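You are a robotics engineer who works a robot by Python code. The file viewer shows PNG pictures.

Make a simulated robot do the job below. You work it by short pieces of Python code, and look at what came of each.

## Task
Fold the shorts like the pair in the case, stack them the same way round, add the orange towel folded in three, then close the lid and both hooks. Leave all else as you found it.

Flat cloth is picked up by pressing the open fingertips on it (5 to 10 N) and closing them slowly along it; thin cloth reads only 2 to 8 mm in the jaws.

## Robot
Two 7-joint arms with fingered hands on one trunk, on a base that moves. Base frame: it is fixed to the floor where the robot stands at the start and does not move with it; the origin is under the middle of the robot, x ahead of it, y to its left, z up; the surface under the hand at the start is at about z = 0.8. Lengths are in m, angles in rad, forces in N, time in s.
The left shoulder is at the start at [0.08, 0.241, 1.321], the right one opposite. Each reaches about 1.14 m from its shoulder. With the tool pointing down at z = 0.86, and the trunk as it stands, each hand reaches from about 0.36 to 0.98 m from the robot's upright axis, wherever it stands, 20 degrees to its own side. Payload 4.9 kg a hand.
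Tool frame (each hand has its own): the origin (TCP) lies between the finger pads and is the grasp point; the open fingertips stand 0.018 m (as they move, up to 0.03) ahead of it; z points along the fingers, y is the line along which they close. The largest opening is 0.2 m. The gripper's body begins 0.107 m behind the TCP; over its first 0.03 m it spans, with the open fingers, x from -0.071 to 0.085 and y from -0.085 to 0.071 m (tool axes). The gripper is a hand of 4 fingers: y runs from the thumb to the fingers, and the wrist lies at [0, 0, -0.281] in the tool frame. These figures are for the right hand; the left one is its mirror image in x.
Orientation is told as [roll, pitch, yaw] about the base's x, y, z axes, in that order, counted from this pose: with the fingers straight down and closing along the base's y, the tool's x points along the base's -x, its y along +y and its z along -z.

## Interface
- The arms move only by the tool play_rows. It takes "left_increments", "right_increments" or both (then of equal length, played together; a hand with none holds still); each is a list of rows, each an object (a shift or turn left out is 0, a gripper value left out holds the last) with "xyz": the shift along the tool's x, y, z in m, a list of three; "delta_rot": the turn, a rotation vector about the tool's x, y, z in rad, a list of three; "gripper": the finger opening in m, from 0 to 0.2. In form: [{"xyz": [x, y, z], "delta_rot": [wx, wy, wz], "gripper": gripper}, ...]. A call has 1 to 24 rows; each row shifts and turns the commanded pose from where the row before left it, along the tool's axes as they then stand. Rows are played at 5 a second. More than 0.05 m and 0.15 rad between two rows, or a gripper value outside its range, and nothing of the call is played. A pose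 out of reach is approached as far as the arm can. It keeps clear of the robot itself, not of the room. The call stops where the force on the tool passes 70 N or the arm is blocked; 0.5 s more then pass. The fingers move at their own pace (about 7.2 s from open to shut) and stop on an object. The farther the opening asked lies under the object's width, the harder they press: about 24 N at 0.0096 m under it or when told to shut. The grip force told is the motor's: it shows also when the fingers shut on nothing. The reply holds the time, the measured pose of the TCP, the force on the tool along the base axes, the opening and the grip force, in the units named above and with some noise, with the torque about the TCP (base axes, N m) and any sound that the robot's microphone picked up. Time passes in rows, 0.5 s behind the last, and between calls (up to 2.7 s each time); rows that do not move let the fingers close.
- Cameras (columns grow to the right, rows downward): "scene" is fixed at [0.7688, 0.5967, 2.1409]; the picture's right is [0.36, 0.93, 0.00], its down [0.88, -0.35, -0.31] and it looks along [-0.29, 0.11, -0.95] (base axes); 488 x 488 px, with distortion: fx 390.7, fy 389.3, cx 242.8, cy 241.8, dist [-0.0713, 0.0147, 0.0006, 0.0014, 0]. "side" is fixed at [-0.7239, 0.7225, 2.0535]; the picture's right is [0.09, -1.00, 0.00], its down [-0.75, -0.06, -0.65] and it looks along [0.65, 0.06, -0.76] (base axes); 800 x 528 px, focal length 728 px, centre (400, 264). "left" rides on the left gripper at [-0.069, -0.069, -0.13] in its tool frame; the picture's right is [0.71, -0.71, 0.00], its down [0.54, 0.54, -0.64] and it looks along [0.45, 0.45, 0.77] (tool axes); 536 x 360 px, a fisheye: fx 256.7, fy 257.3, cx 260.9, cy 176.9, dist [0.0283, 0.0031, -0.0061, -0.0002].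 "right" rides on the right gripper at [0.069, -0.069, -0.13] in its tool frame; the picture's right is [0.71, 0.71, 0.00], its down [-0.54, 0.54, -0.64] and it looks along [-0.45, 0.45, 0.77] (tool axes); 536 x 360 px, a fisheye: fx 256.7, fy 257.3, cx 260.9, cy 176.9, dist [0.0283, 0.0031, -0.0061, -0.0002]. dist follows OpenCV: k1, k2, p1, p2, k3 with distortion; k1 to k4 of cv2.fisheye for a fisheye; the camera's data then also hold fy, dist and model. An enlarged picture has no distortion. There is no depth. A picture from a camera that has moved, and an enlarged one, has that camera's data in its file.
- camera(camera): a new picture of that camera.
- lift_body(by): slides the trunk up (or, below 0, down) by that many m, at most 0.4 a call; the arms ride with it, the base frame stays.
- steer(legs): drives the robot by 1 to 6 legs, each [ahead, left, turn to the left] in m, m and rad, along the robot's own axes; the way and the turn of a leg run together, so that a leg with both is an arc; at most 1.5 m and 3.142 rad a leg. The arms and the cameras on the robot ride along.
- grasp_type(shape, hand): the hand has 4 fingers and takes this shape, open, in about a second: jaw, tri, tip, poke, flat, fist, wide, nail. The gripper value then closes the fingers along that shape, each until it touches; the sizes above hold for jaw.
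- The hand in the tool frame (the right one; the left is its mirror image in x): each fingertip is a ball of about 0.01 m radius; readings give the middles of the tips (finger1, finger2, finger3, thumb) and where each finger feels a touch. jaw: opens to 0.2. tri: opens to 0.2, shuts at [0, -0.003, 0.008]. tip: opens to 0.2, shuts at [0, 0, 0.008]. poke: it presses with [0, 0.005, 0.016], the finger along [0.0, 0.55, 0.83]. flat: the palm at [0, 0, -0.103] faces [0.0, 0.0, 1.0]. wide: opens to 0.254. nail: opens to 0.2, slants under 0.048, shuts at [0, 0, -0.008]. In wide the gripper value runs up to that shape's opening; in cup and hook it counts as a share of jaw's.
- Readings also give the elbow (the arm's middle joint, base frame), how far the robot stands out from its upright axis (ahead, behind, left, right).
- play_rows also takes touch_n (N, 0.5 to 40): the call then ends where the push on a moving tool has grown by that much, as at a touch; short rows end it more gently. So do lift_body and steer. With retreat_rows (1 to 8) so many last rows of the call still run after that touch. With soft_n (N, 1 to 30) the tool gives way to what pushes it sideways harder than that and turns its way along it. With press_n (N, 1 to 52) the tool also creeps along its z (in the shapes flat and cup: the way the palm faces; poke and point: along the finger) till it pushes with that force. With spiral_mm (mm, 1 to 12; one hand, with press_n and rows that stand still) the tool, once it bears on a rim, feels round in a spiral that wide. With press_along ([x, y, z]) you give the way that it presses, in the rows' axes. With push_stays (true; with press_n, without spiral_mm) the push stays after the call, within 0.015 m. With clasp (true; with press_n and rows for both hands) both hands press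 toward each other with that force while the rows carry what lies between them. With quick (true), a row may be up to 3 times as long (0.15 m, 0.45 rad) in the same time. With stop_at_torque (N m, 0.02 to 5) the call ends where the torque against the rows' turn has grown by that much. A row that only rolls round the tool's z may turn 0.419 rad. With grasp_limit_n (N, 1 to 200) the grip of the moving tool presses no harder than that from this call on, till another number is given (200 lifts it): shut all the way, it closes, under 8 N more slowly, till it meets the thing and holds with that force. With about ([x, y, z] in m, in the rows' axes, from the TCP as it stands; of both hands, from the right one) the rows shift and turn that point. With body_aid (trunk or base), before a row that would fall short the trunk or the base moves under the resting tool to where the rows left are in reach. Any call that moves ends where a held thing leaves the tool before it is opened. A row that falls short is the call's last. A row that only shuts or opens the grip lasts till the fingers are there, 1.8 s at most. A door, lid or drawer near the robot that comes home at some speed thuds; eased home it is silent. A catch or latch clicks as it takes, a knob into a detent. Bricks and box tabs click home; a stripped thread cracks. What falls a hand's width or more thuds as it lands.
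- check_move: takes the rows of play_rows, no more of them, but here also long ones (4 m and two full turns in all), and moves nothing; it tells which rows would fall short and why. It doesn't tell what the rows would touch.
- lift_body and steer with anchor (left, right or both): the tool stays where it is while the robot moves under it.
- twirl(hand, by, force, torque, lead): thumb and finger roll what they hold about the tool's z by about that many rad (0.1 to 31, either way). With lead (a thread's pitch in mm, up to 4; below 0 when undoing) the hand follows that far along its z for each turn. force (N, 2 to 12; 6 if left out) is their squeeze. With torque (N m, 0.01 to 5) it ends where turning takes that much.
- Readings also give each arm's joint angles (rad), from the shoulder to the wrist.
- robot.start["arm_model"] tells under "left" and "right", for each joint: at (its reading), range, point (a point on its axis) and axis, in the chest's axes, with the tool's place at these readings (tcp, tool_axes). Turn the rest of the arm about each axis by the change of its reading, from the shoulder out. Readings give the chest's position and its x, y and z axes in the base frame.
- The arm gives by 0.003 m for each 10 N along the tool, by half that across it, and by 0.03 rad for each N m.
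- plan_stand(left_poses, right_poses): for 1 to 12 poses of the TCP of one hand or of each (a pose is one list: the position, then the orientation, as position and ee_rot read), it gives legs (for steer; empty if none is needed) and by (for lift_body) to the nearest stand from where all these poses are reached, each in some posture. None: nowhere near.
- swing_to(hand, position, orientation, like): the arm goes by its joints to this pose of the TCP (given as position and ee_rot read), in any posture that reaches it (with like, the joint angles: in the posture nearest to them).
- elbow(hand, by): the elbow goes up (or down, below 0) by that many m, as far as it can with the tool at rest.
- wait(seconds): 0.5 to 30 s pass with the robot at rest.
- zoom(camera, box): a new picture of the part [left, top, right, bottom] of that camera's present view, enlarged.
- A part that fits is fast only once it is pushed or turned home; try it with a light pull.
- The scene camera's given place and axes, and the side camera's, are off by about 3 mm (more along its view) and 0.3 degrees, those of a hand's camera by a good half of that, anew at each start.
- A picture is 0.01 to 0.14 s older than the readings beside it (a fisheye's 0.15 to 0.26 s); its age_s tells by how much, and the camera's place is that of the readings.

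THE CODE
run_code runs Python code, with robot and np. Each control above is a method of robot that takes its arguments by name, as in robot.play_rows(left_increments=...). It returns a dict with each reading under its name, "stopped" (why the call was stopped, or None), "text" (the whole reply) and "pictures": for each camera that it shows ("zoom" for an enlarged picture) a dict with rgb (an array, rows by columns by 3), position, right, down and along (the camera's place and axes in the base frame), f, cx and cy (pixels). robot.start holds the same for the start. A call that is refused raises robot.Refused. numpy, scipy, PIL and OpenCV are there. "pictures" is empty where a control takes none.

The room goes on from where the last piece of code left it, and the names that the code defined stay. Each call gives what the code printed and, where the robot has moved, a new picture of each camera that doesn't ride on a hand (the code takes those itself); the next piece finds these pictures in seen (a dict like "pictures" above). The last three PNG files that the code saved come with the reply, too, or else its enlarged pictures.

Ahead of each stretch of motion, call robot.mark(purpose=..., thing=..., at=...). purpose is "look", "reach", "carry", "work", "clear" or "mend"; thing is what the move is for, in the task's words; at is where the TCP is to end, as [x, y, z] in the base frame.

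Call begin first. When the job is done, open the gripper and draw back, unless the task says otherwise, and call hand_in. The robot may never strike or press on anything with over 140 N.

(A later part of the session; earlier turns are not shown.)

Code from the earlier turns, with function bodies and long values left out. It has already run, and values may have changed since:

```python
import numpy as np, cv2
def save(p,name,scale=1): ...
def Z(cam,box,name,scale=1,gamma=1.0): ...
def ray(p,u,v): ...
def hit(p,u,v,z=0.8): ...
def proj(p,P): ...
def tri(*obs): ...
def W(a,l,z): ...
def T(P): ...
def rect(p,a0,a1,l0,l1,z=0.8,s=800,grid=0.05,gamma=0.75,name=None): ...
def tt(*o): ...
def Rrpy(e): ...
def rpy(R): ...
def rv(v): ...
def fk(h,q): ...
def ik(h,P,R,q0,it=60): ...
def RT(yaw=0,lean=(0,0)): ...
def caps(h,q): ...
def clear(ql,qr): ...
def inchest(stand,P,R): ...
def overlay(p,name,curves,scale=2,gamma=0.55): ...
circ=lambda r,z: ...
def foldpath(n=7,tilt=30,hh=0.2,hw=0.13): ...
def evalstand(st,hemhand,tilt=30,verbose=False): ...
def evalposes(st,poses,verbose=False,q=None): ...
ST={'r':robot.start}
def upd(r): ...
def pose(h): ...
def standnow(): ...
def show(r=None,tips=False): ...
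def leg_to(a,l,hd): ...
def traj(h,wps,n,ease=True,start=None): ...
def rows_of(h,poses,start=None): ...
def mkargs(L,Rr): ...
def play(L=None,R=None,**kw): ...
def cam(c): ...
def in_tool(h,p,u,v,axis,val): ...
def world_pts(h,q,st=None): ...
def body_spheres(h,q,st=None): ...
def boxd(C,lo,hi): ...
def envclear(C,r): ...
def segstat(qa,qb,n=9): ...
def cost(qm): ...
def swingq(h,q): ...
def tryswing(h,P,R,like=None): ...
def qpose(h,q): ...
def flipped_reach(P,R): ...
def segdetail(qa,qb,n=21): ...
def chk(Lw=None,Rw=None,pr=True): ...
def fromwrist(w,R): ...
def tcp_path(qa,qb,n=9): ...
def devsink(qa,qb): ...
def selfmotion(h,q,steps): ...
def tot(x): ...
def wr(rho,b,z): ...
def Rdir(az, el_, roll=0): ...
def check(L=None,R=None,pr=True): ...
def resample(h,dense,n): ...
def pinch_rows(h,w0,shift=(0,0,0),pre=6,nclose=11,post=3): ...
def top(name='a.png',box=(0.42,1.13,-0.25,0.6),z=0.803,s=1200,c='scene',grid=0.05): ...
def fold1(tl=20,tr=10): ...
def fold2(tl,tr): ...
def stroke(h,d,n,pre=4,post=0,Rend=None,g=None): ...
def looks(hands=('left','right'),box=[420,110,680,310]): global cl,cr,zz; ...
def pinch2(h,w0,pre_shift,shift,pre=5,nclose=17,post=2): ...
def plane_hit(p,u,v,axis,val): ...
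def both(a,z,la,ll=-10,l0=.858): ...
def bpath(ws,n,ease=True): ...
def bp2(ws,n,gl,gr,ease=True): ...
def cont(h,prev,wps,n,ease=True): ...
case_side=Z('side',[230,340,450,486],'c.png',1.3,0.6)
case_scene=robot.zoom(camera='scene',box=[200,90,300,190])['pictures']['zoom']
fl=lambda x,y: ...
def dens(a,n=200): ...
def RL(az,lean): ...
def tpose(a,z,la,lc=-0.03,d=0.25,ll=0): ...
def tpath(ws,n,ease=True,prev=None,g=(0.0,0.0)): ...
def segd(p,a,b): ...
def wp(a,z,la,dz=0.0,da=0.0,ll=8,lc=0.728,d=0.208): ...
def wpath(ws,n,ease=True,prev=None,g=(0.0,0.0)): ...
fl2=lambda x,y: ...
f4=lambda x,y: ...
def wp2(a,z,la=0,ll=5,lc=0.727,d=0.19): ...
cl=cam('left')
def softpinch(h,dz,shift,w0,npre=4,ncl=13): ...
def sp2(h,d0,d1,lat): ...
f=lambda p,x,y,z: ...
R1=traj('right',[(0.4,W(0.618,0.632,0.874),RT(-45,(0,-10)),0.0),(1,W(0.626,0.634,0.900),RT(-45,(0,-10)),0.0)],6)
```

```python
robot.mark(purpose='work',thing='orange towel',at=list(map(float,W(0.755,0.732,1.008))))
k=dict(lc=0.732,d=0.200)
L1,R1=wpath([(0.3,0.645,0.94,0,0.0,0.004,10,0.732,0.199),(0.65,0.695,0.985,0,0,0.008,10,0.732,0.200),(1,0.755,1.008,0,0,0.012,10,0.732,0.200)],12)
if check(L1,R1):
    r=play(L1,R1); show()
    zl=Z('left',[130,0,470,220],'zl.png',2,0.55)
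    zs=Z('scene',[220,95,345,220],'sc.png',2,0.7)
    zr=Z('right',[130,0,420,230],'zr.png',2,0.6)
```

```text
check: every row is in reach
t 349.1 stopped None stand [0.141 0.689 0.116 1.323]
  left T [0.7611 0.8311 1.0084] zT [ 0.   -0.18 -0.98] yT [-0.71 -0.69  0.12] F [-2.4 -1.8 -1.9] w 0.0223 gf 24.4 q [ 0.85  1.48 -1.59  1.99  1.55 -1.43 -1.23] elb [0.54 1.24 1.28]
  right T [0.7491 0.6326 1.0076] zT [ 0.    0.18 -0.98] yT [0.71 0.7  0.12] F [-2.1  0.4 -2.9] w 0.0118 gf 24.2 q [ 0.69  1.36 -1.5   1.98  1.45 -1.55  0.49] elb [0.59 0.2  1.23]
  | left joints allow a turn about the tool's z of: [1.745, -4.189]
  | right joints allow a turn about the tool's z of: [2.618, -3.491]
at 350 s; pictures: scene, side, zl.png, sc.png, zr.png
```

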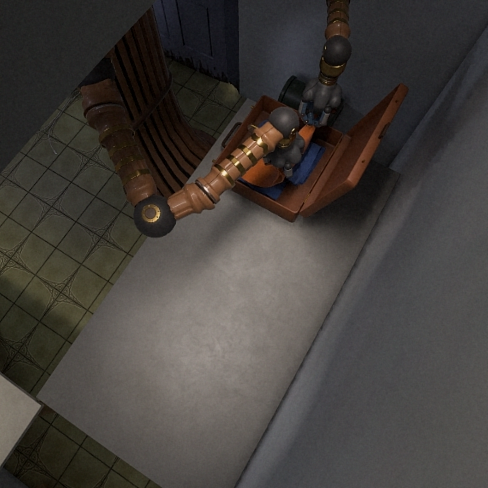

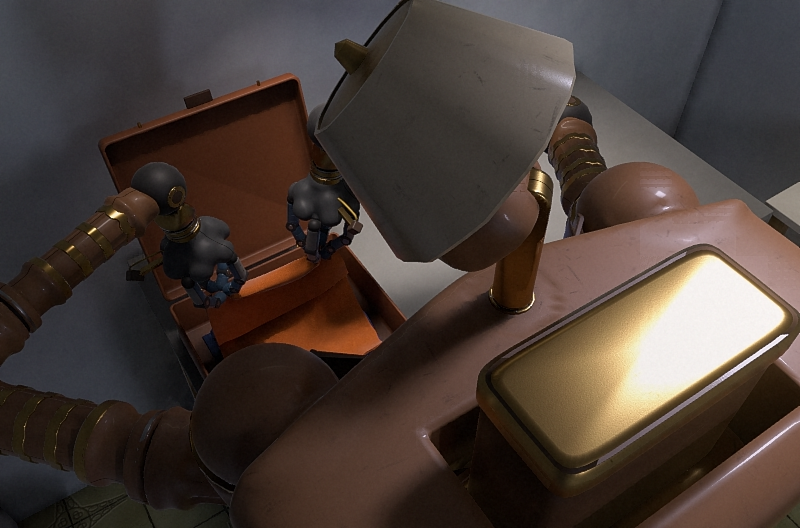

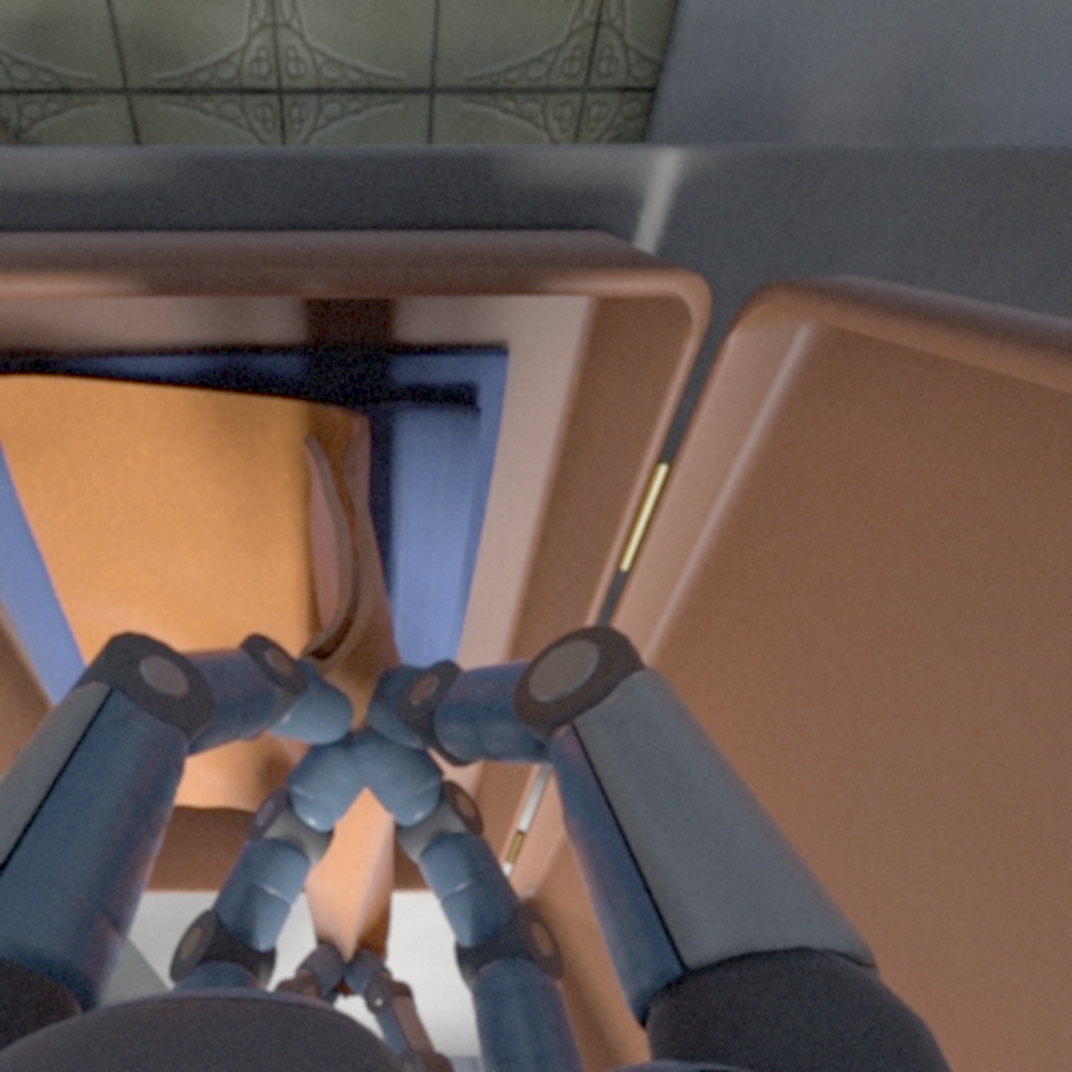

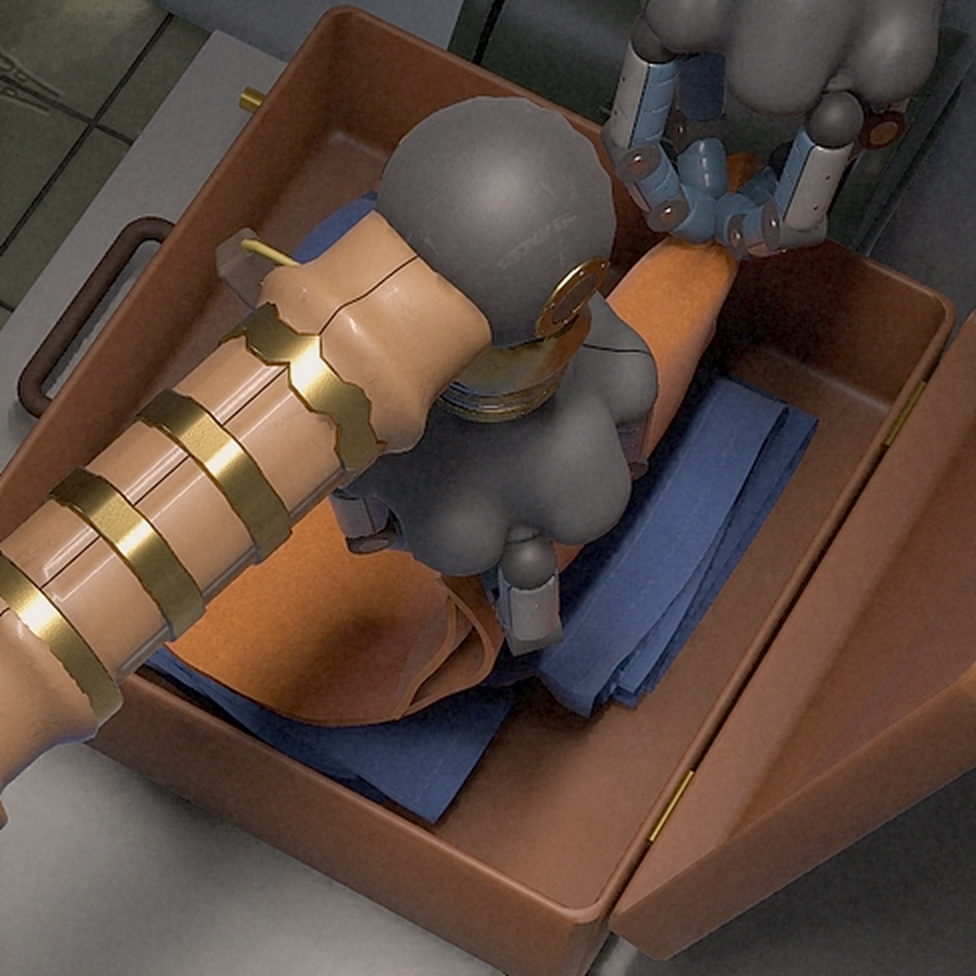

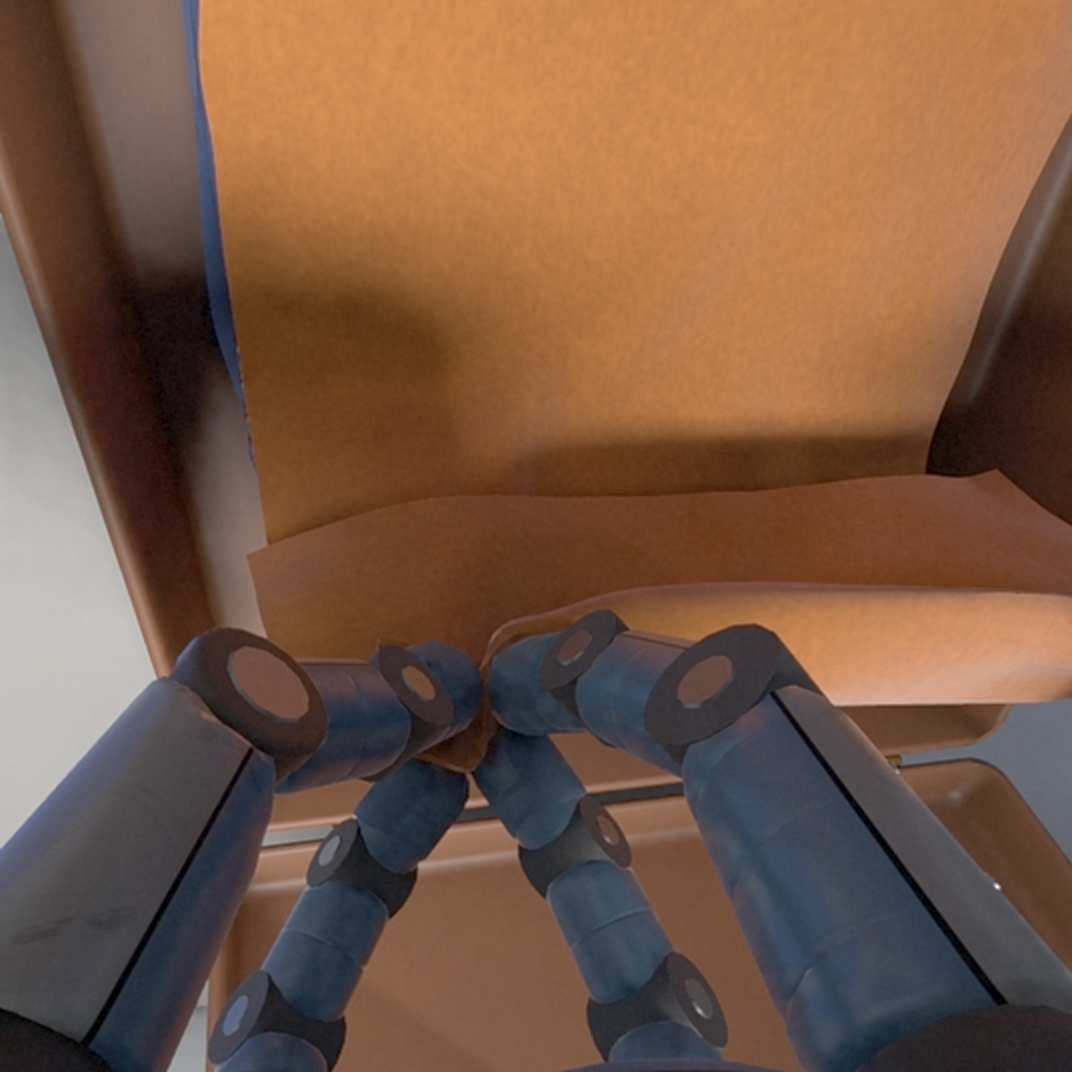

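```python
zz=Z('side',[180,225,360,365],'z.png',1.3,0.5)
zl2=Z('left',[215,70,305,180],'zl2.png',2,0.55)
zs2=Z('scene',[262,160,296,194],'sc2.png',2,0.6)
print('E1 left',tt((zl,307/2,437/2),(zr,997/2,471/2)))
print('E1 right',tt((zs,402/2,716/2),(zr,248/2,554/2)))
```

```text
E1 left (array([0.7374, 0.8706, 0.8786]), array([0.001, 0.001]))
E1 right (array([0.744 , 0.5795, 0.8978]), array([0.0019, 0.0019]))
at 350 s; pictures: z.png, zl2.png, sc2.png
```

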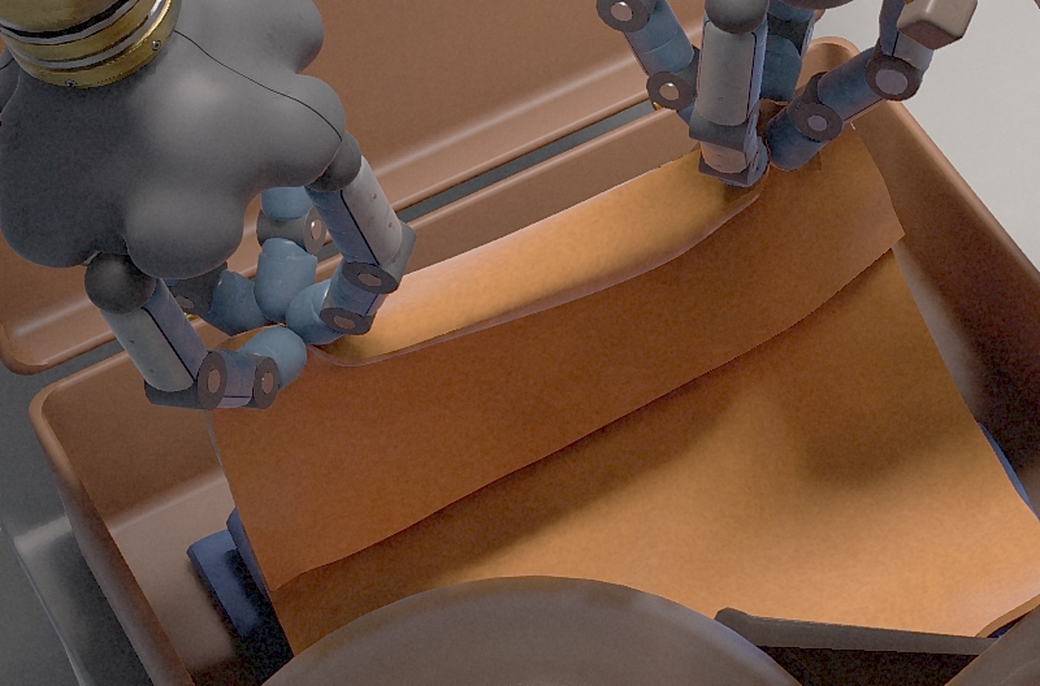

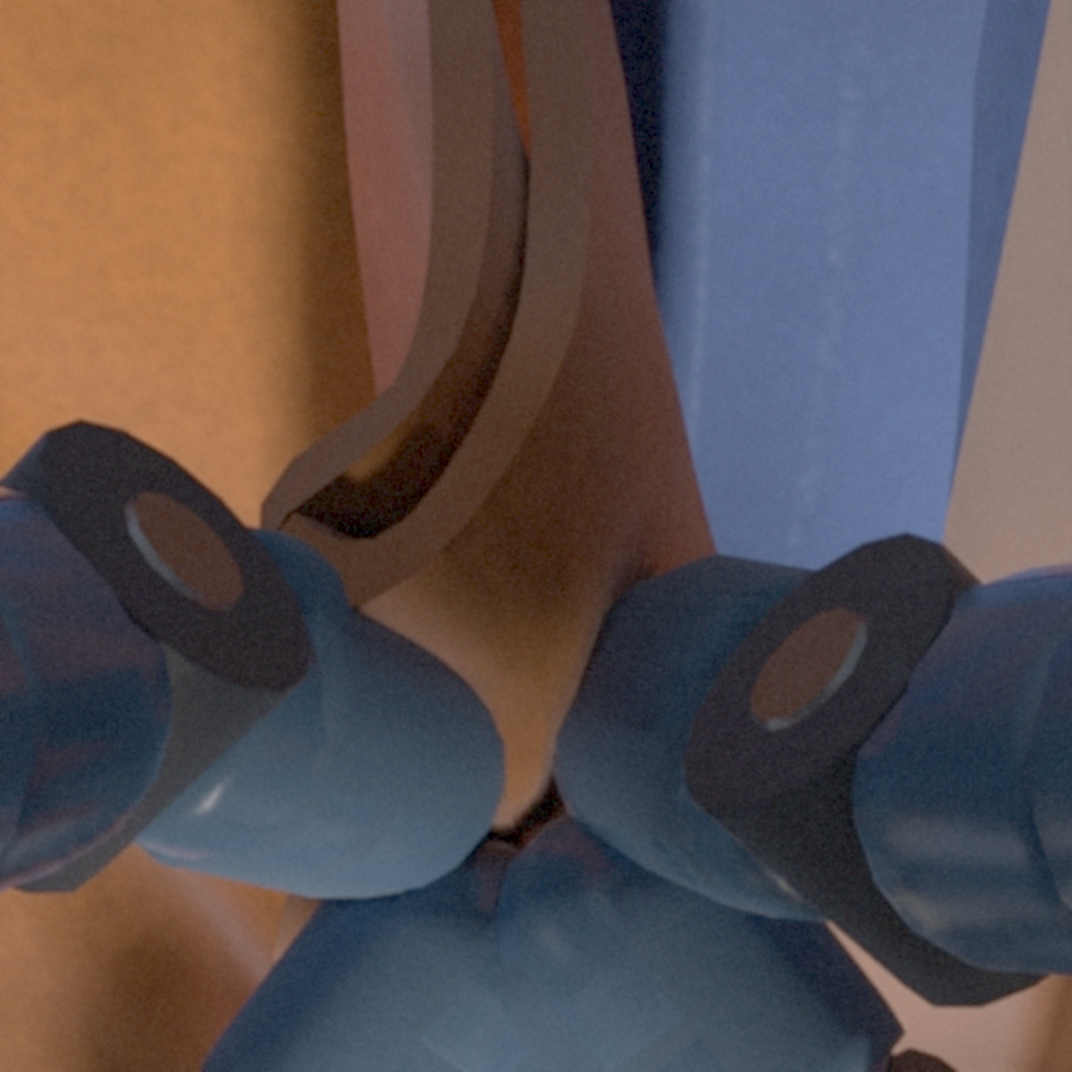

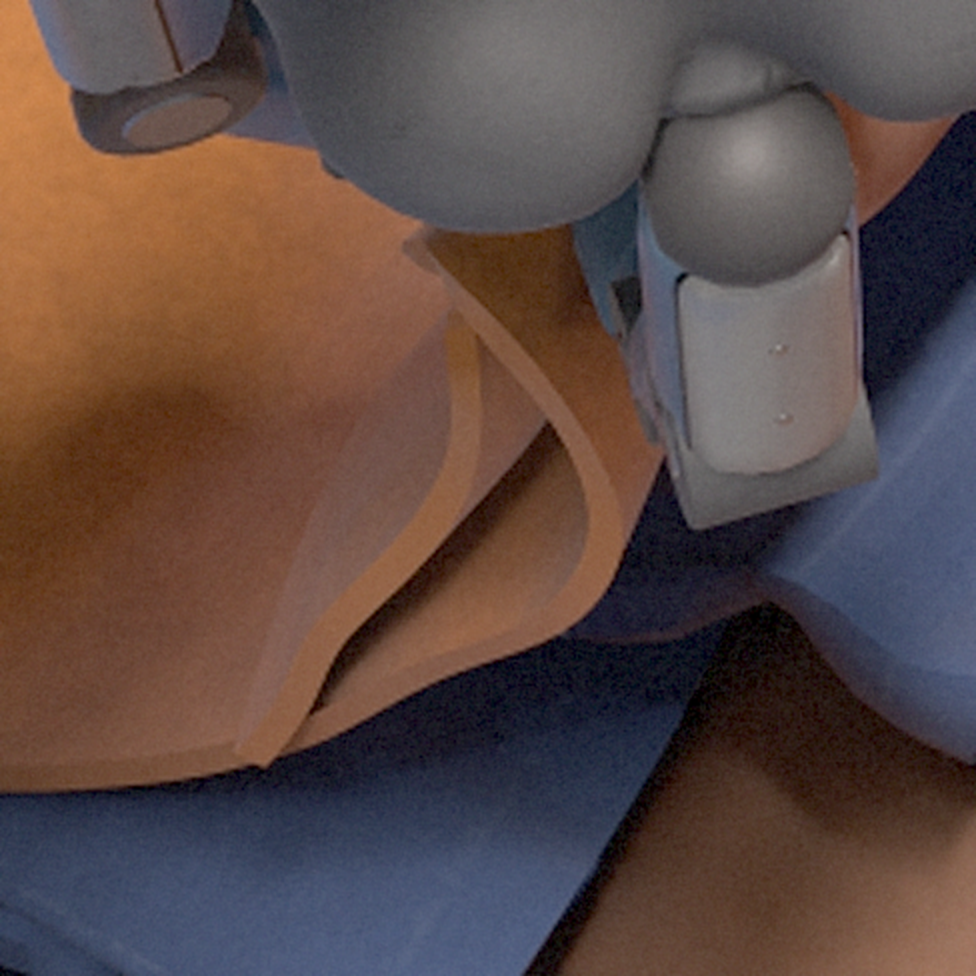

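```python
looks(('left','right'),None)
```

```text
at 350 s; pictures: l.png, r.png
```

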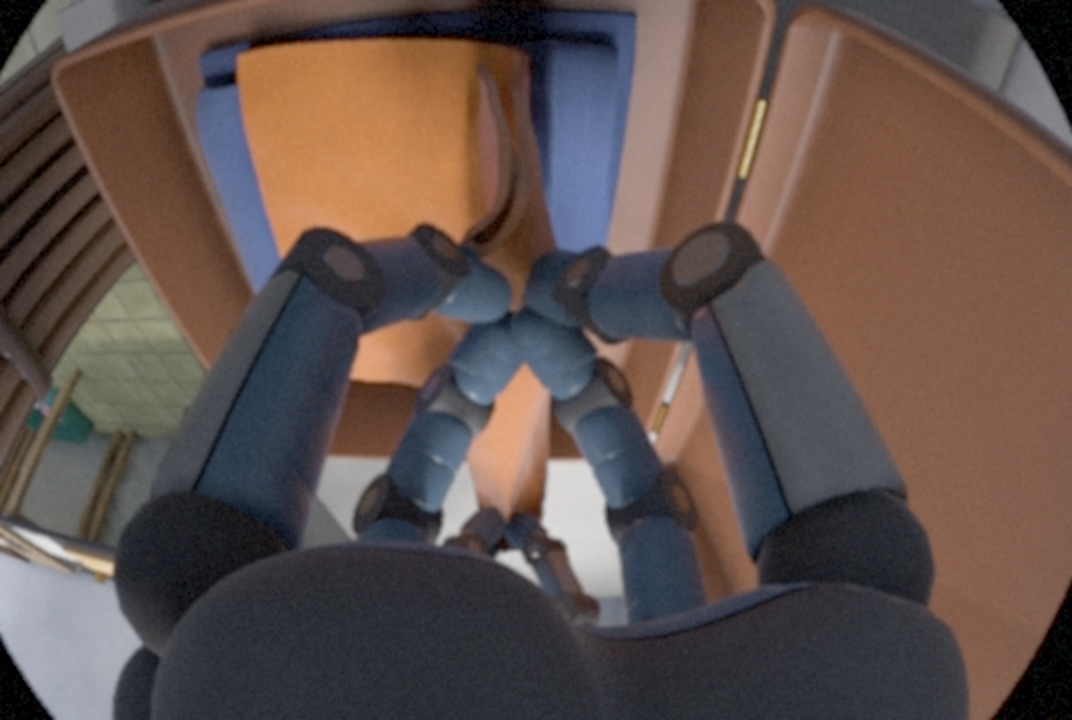

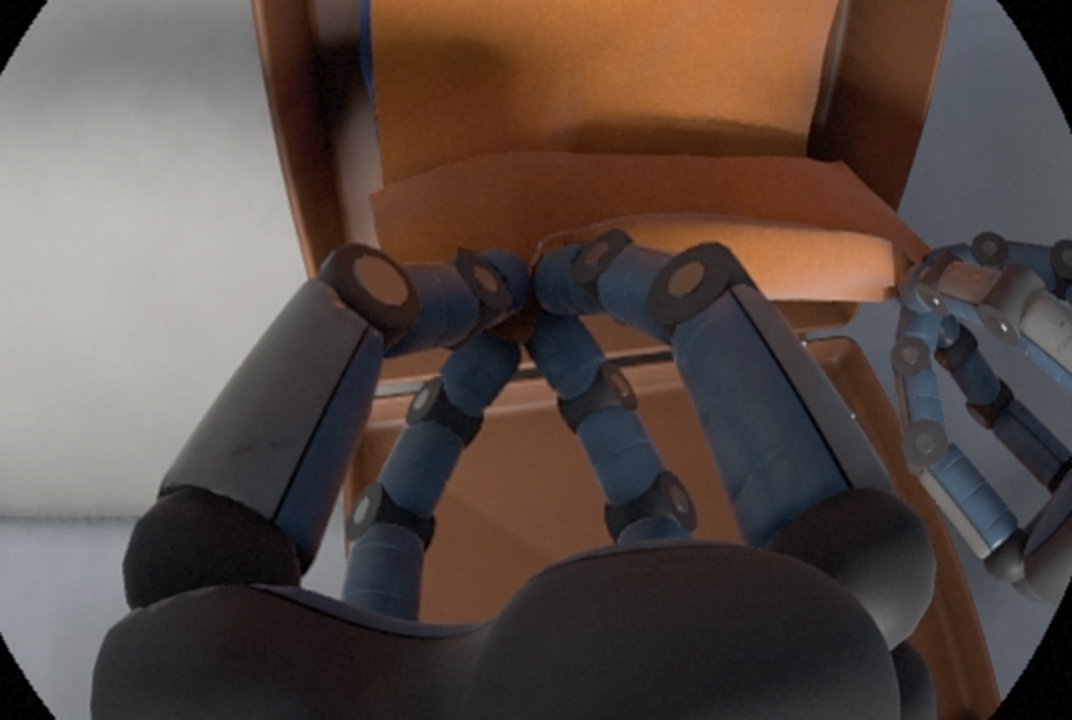

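```python
print([T(hit(cl,237/2,55/2,z)).round(4) for z in (0.835,0.845)],[T(hit(cl,278/2,255/2,z)).round(4) for z in (0.838,)])
robot.mark(purpose='work',thing='orange towel',at=list(map(float,W(0.622,0.732,0.872))))
ws=[(0.2,0.748,0.978,0,-0.003,0.010,10,0.732,0.200),(0.36,0.727,0.960,-2,-0.003,0.008,10,0.732,0.200),(0.55,0.692,0.943,-4,0,0.006,10,0.732,0.200),(0.76,0.652,0.914,-5,0,0.004,10,0.732,0.200),(0.9,0.630,0.890,-5,0,0.003,10,0.732,0.200),(1,0.622,0.877,-5,0,0.002,10,0.732,0.200)]
L1,R1=wpath(ws,16)
if check(L1,R1):
    r=play(L1,R1); show()
    zl=Z('left',[170,20,470,200],'zl.png',2,0.55)
    zs=Z('scene',[220,95,345,220],'sc.png',2,0.7)
    zr=Z('right',[130,0,420,230],'zr.png',2,0.6)
```

```text
[array([0.5964, 0.879 , 0.835 ]), array([0.6022, 0.8815, 0.845 ])] [array([0.5799, 0.7286, 0.838 ])]
check: every row is in reach
t 353.4 stopped None stand [0.141 0.689 0.116 1.322]
  left T [0.6227 0.8324 0.8766] zT [ 0.09 -0.17 -0.98] yT [-0.71 -0.7   0.06] F [-2.3 -0.9  0.5] w 0.0222 gf 23.9 q [ 1.02  1.33 -1.92  2.34  1.1  -1.3  -0.97] elb [0.48 1.28 1.2 ]
  right T [0.6211 0.632  0.8773] zT [ 0.08  0.17 -0.98] yT [0.7  0.69 0.18] F [ 0.6  0.7 -1.2] w 0.0118 gf 24.1 q [ 0.83  1.18 -1.83  2.29  1.04 -1.46  0.72] elb [0.53 0.17 1.14]
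  | left joints allow a turn about the tool's z of: [2.618, -4.363]
  | right joints allow a turn about the tool's z of: [2.618, -4.363]
at 353 s; pictures: scene, side, zl.png, sc.png, zr.png
```

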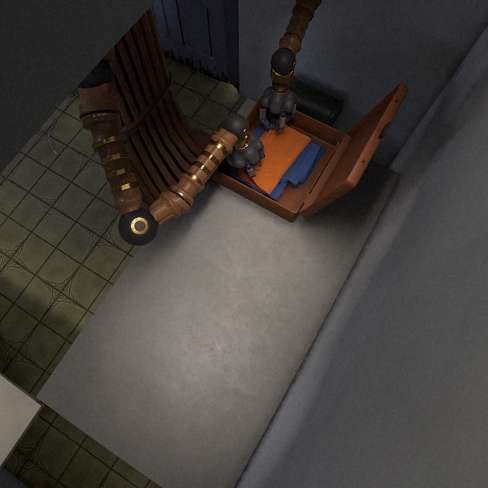

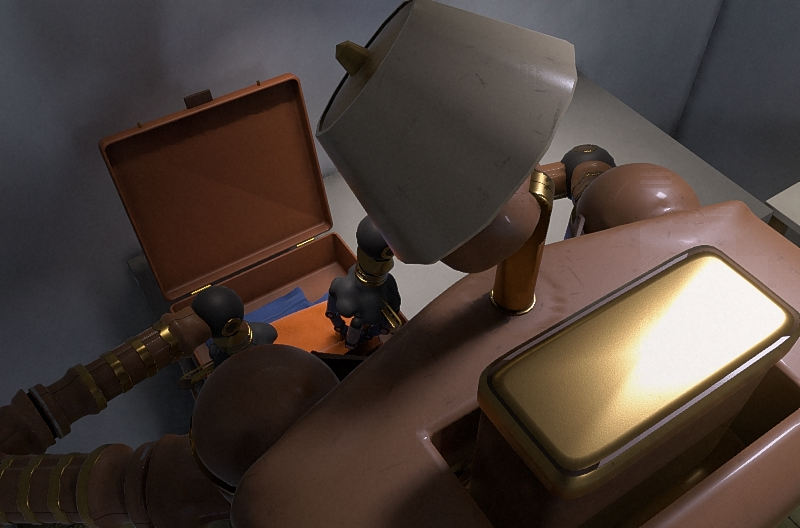

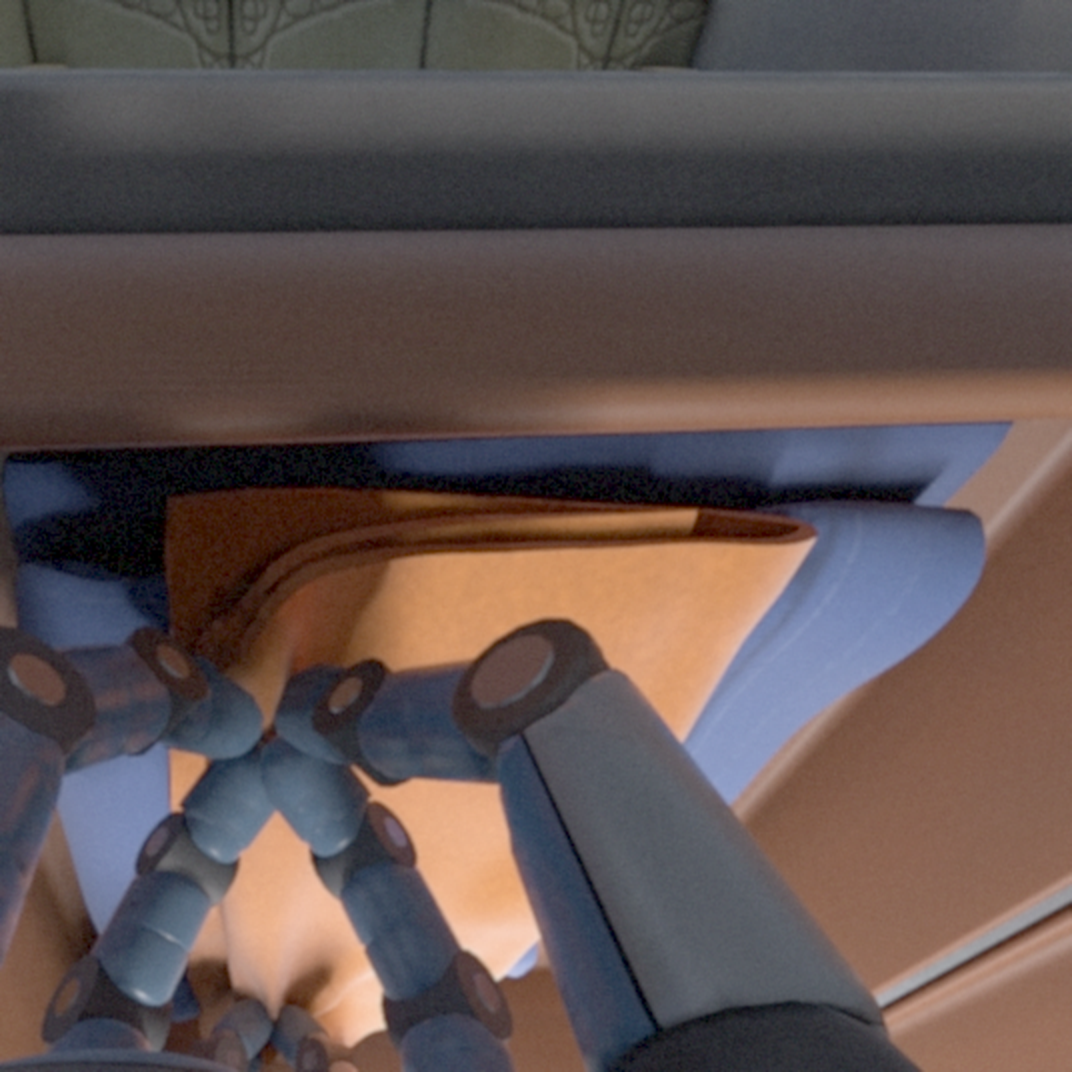

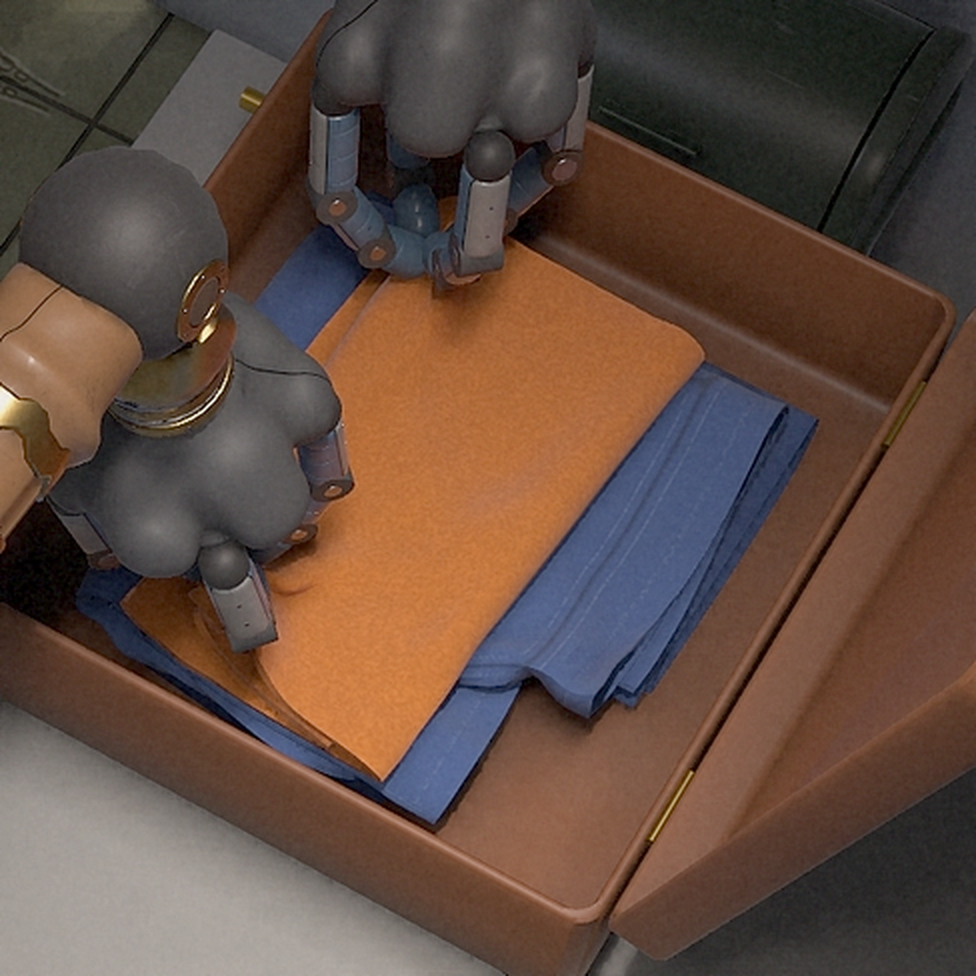

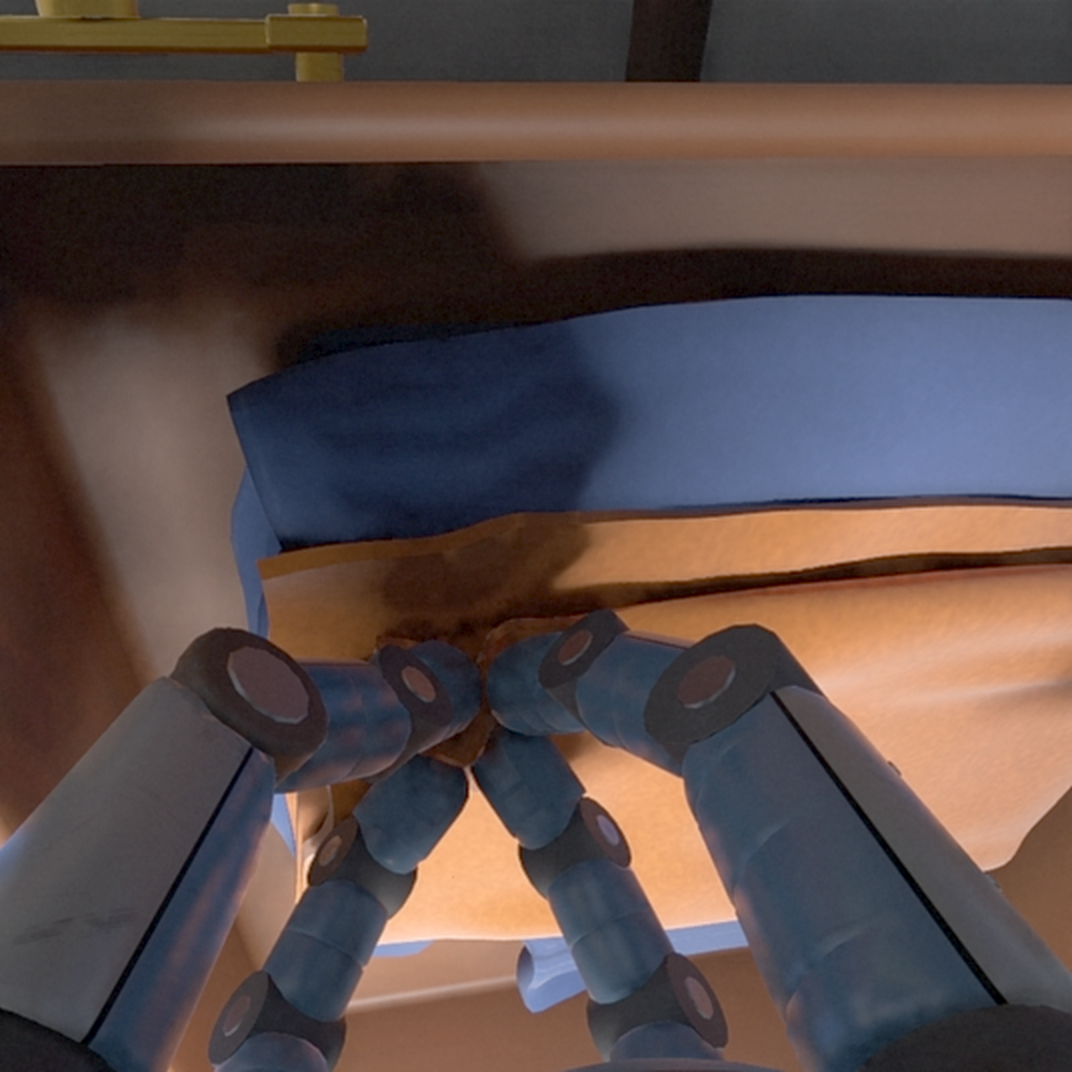

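```python
am=robot.start['arm_model']
for h in ('left','right'):
    print(h)
    d=am[h]
    print(d if not isinstance(d,dict) else {k:v for k,v in d.items()})
print(ST['r']['text'][-700:])
zt1=Z('side',[160,70,240,125],'t1.png',1.3,0.5)
zt2=Z('scene',[365,95,415,145],'t2.png',2,0.5)
zt3=Z('side',[85,60,345,310],'t3.png',1.3,0.6)
```

```text
left
{'at': [-1.42803, -1.1582, 1.76819, 2.47802, 1.45194, -2.0087, 2.26456], 'range': [[-1.8675, 1.8675], [-1.15192, 2.16421], [-2.56563, 2.56563], [0.03491, 2.56563], [-2.86234, 2.86234], [-2.00713, 2.00713], [-3.00197, 3.00197]], 'point': [[0.075, 0.2377, 0.1113], [0.0754, 0.238, 0.0009], [0.0581, 0.3598, -0.0526], [0.0574, 0.6529, -0.17], [0.1768, 0.6063, -0.1177], [0.3711, 0.4431, 0.0023], [0.3716, 0.4432, -0.0677]], 'axis': [[-0.0035, -0.0022, 1.0], [-0.9898, -0.1423, -0.0038], [0.1289, -0.9077, 0.3993], [0.2532, -0.3592, -0.8982], [-0.6922, 0.5814, -0.4276], [-0.6411, -0.7675, -0.0058], [-0.0068, -0.0019, 1.0]], 'slides': [False, False, False, False, False, False, False], 'tcp': [0.373, 0.4436, -0.2784], 'tool_axes': [[-1.0, 0.0022, -0.0068], [0.0022, 1.0, 0.0019], [0.0068, 0.0019, -1.0]]}
right
{'at': [0.2159, 1.29835, -1.48161, 1.76488, 1.31633, -1.70606, -0.05149], 'range': [[-1.8675, 1.8675], [-1.15192, 2.16421], [-2.56563, 2.56563], [0.03491, 2.56563], [-2.86234, 2.86234], [-2.00713, 2.00713], [-3.00197, 3.00197]], 'point': [[0.075, -0.2441, 0.1102], [0.0754, -0.2439, -0.0001], [0.2017, -0.2715, -0.0359], [0.5063, -0.2958, -0.1155], [0.5531, -0.1658, -0.1073], [0.5672, 0.1118, -0.0685], [0.5676, 0.112, -0.1385]], 'axis': [[0.0035, 0.0022, -1.0], [-0.2142, -0.9768, -0.0029], [0.9417, -0.2057, -0.2662], [0.2393, -0.1465, 0.9598], [0.0504, 0.9891, 0.1384], [0.9987, -0.0516, 0.0053], [0.0055, 0.0033, -1.0]], 'slides': [False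, False, False, False, False, False, False], 'tcp': [0.5688, 0.1127, -0.3492], 'tool_axes': [[-1.0, 0.0001, -0.0055], [0.0001, 1.0, 0.0033], [0.0055, 0.0033, -1.0]]}
 0.05, -0.05]
right_grip_width: 0.0118
right_gripper_force: 24.1
right_shape: jaw
right_fingertips: [[0.0149, 0.0031, 0.0073], [-0.0009, 0.014, 0.0057], [-0.0187, 0.0031, 0.0025], [0.0002, -0.0111, 0.0075]]
right_joint angles: [0.827, 1.183, -1.831, 2.292, 1.04, -1.461, 0.716]
right_elbow: [0.311, 0.461, 1.144]
left joints allow a turn about the tool's z of: [2.618, -4.363]
right joints allow a turn about the tool's z of: [2.618, -4.363]
trunk travel left (down, up): [-0.341, 0.499]
robot x, y, heading: [-0.31, 0.6308, 0.661]
stands out: [0.54, 0.3, 0.66, 0.59]
chest position: [-0.3074, 0.6334, 1.3225]
chest axes: [[0.7892, 0.6141, -0.0039], [-0.6141, 0.7892, -0.0004], [0.0028, 0.0027, 1.0]]
at 353 s; pictures: t1.png, t2.png, t3.png
```

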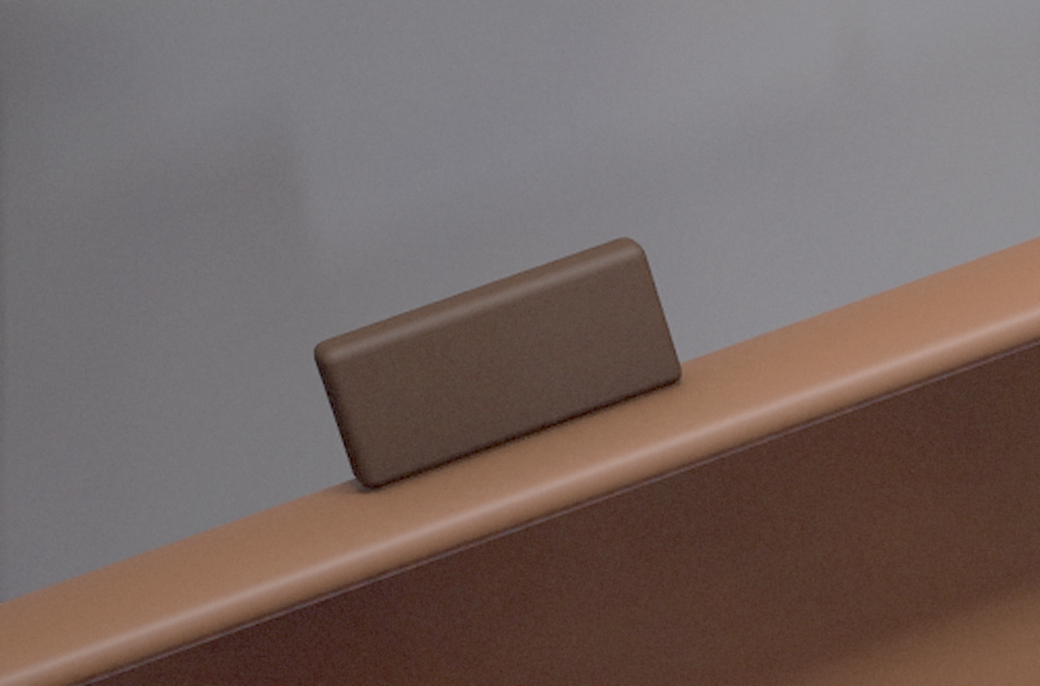

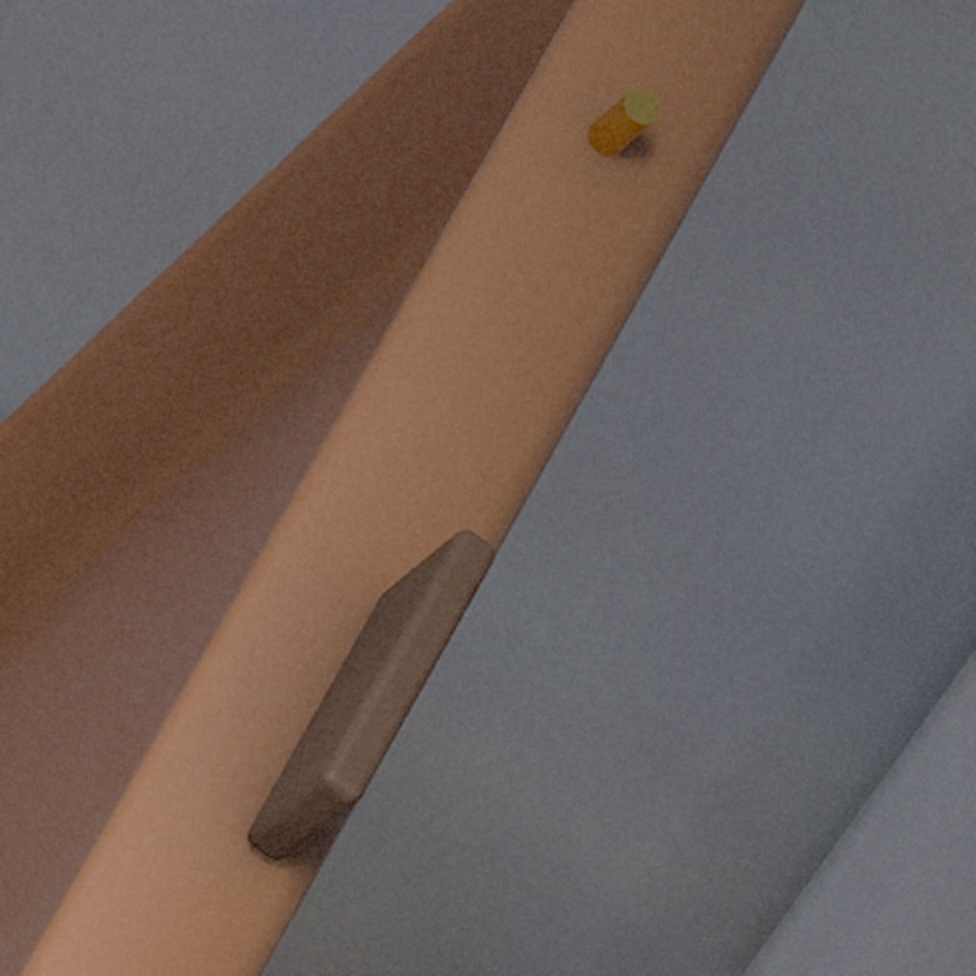

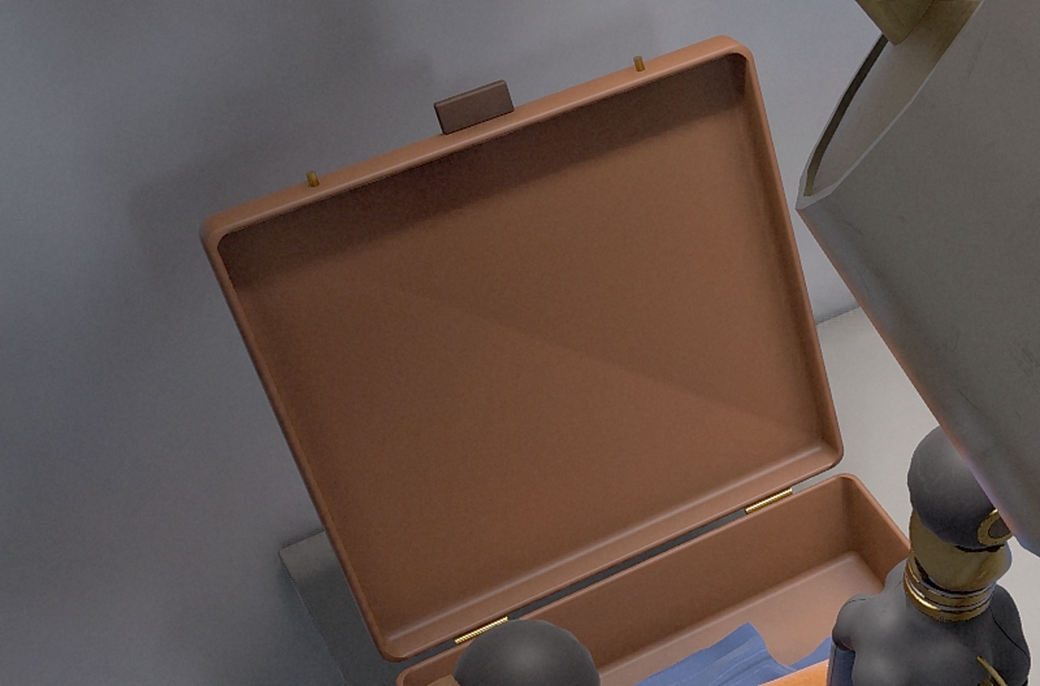

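```python
s1=lambda x,y:(zt1,x/1.3,y/1.3); s2=lambda x,y:(zt2,x/2,y/2); s3=lambda x,y:(zt3,x/1.3,y/1.3)
HA,HZ=0.8737,0.8955
def lidc(p,ang=105.5):
    a=np.radians(ang); u=np.array([-np.cos(a),np.sin(a)]); n=np.array([np.sin(a),np.cos(a)])
    d=np.array([p[0]-HA,p[2]-HZ]); return np.round([d@u,d@n,p[1]],4)
for nm,a,b in [('top L+',s1(326,357),s2(462,535)),('top L-',s1(637,248),s2(328,785)),('bot L+',s1(366,487),s2(382,598)),('bot L-',s1(682,378),s2(250,838)),('pin top',s3(311,173),s2(641,105)),('pin base',s3(314,183),s2(606,138))]:
    p,e=tt(a,b); print(nm,p,e,'lid(u,n,L)',lidc(p))
# rim edge & back edge of the front wall, tab thickness, by the plane u=const
def hitu(pic,x,y,u0,ang=105.5):
    o,d=ray(pic,x,y); o=T(o); d=T(d); a=np.radians(ang); U=np.array([-np.cos(a),0,np.sin(a)])
    t=(u0-(o-np.array([HA,0,HZ]))@U)/(d@U); return o+t*d
for nm,x,y,u0 in [('rim',270,565,0.357),('rim',440,225,0.357),('back',645,300,0.355),('back',300,900,0.355),('tab back',358,797,0.385),('tab front',328,785,0.385)]:
    print(nm,lidc(hitu(zt2,x/2,y/2,u0)))
```

```text
top L+ [0.9894 0.7501 1.2553] [0.0039 0.0039] lid(u,n,L) [0.3776 0.0153 0.7501]
top L- [0.9901 0.7019 1.2552] [0.0037 0.0037] lid(u,n,L) [0.3777 0.016  0.7019]
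bot L+ [0.9842 0.7506 1.2359] [0.004 0.004] lid(u,n,L) [0.3575 0.0155 0.7506]
bot L- [0.9841 0.7021 1.2364] [0.003 0.003] lid(u,n,L) [0.358  0.0153 0.7021]
pin top [0.9813 0.8413 1.2446] [0.0036 0.0036] lid(u,n,L) [0.3652 0.0104 0.8413]
pin base [0.9797 0.8411 1.2371] [0.0044 0.0044] lid(u,n,L) [0.3575 0.0109 0.8411]
rim [ 0.357  -0.0036  0.7393]
rim [ 0.357  -0.0068  0.8053]
back [0.355  0.0266 0.8184]
back [0.355  0.0254 0.6976]
tab back [0.385  0.0164 0.693 ]
tab front [0.385  0.0118 0.6917]
at 353 s; pictures: none, as the robot has not moved
```

```python
g=lambda p,gm:(255*(p['rgb']/255.)**gm).astype(np.uint8)
print(case_side['rgb'].shape,case_scene['rgb'].shape)
save(g(case_side,0.55),'h1.png',1.4); save(g(case_scene,0.6),'h2.png',2)
zh=Z('right',[110,0,260,70],'h3.png',2,0.55)
```

```text
(528, 800, 3) (488, 488, 3)
at 353 s; pictures: h1.png, h2.png, h3.png
```

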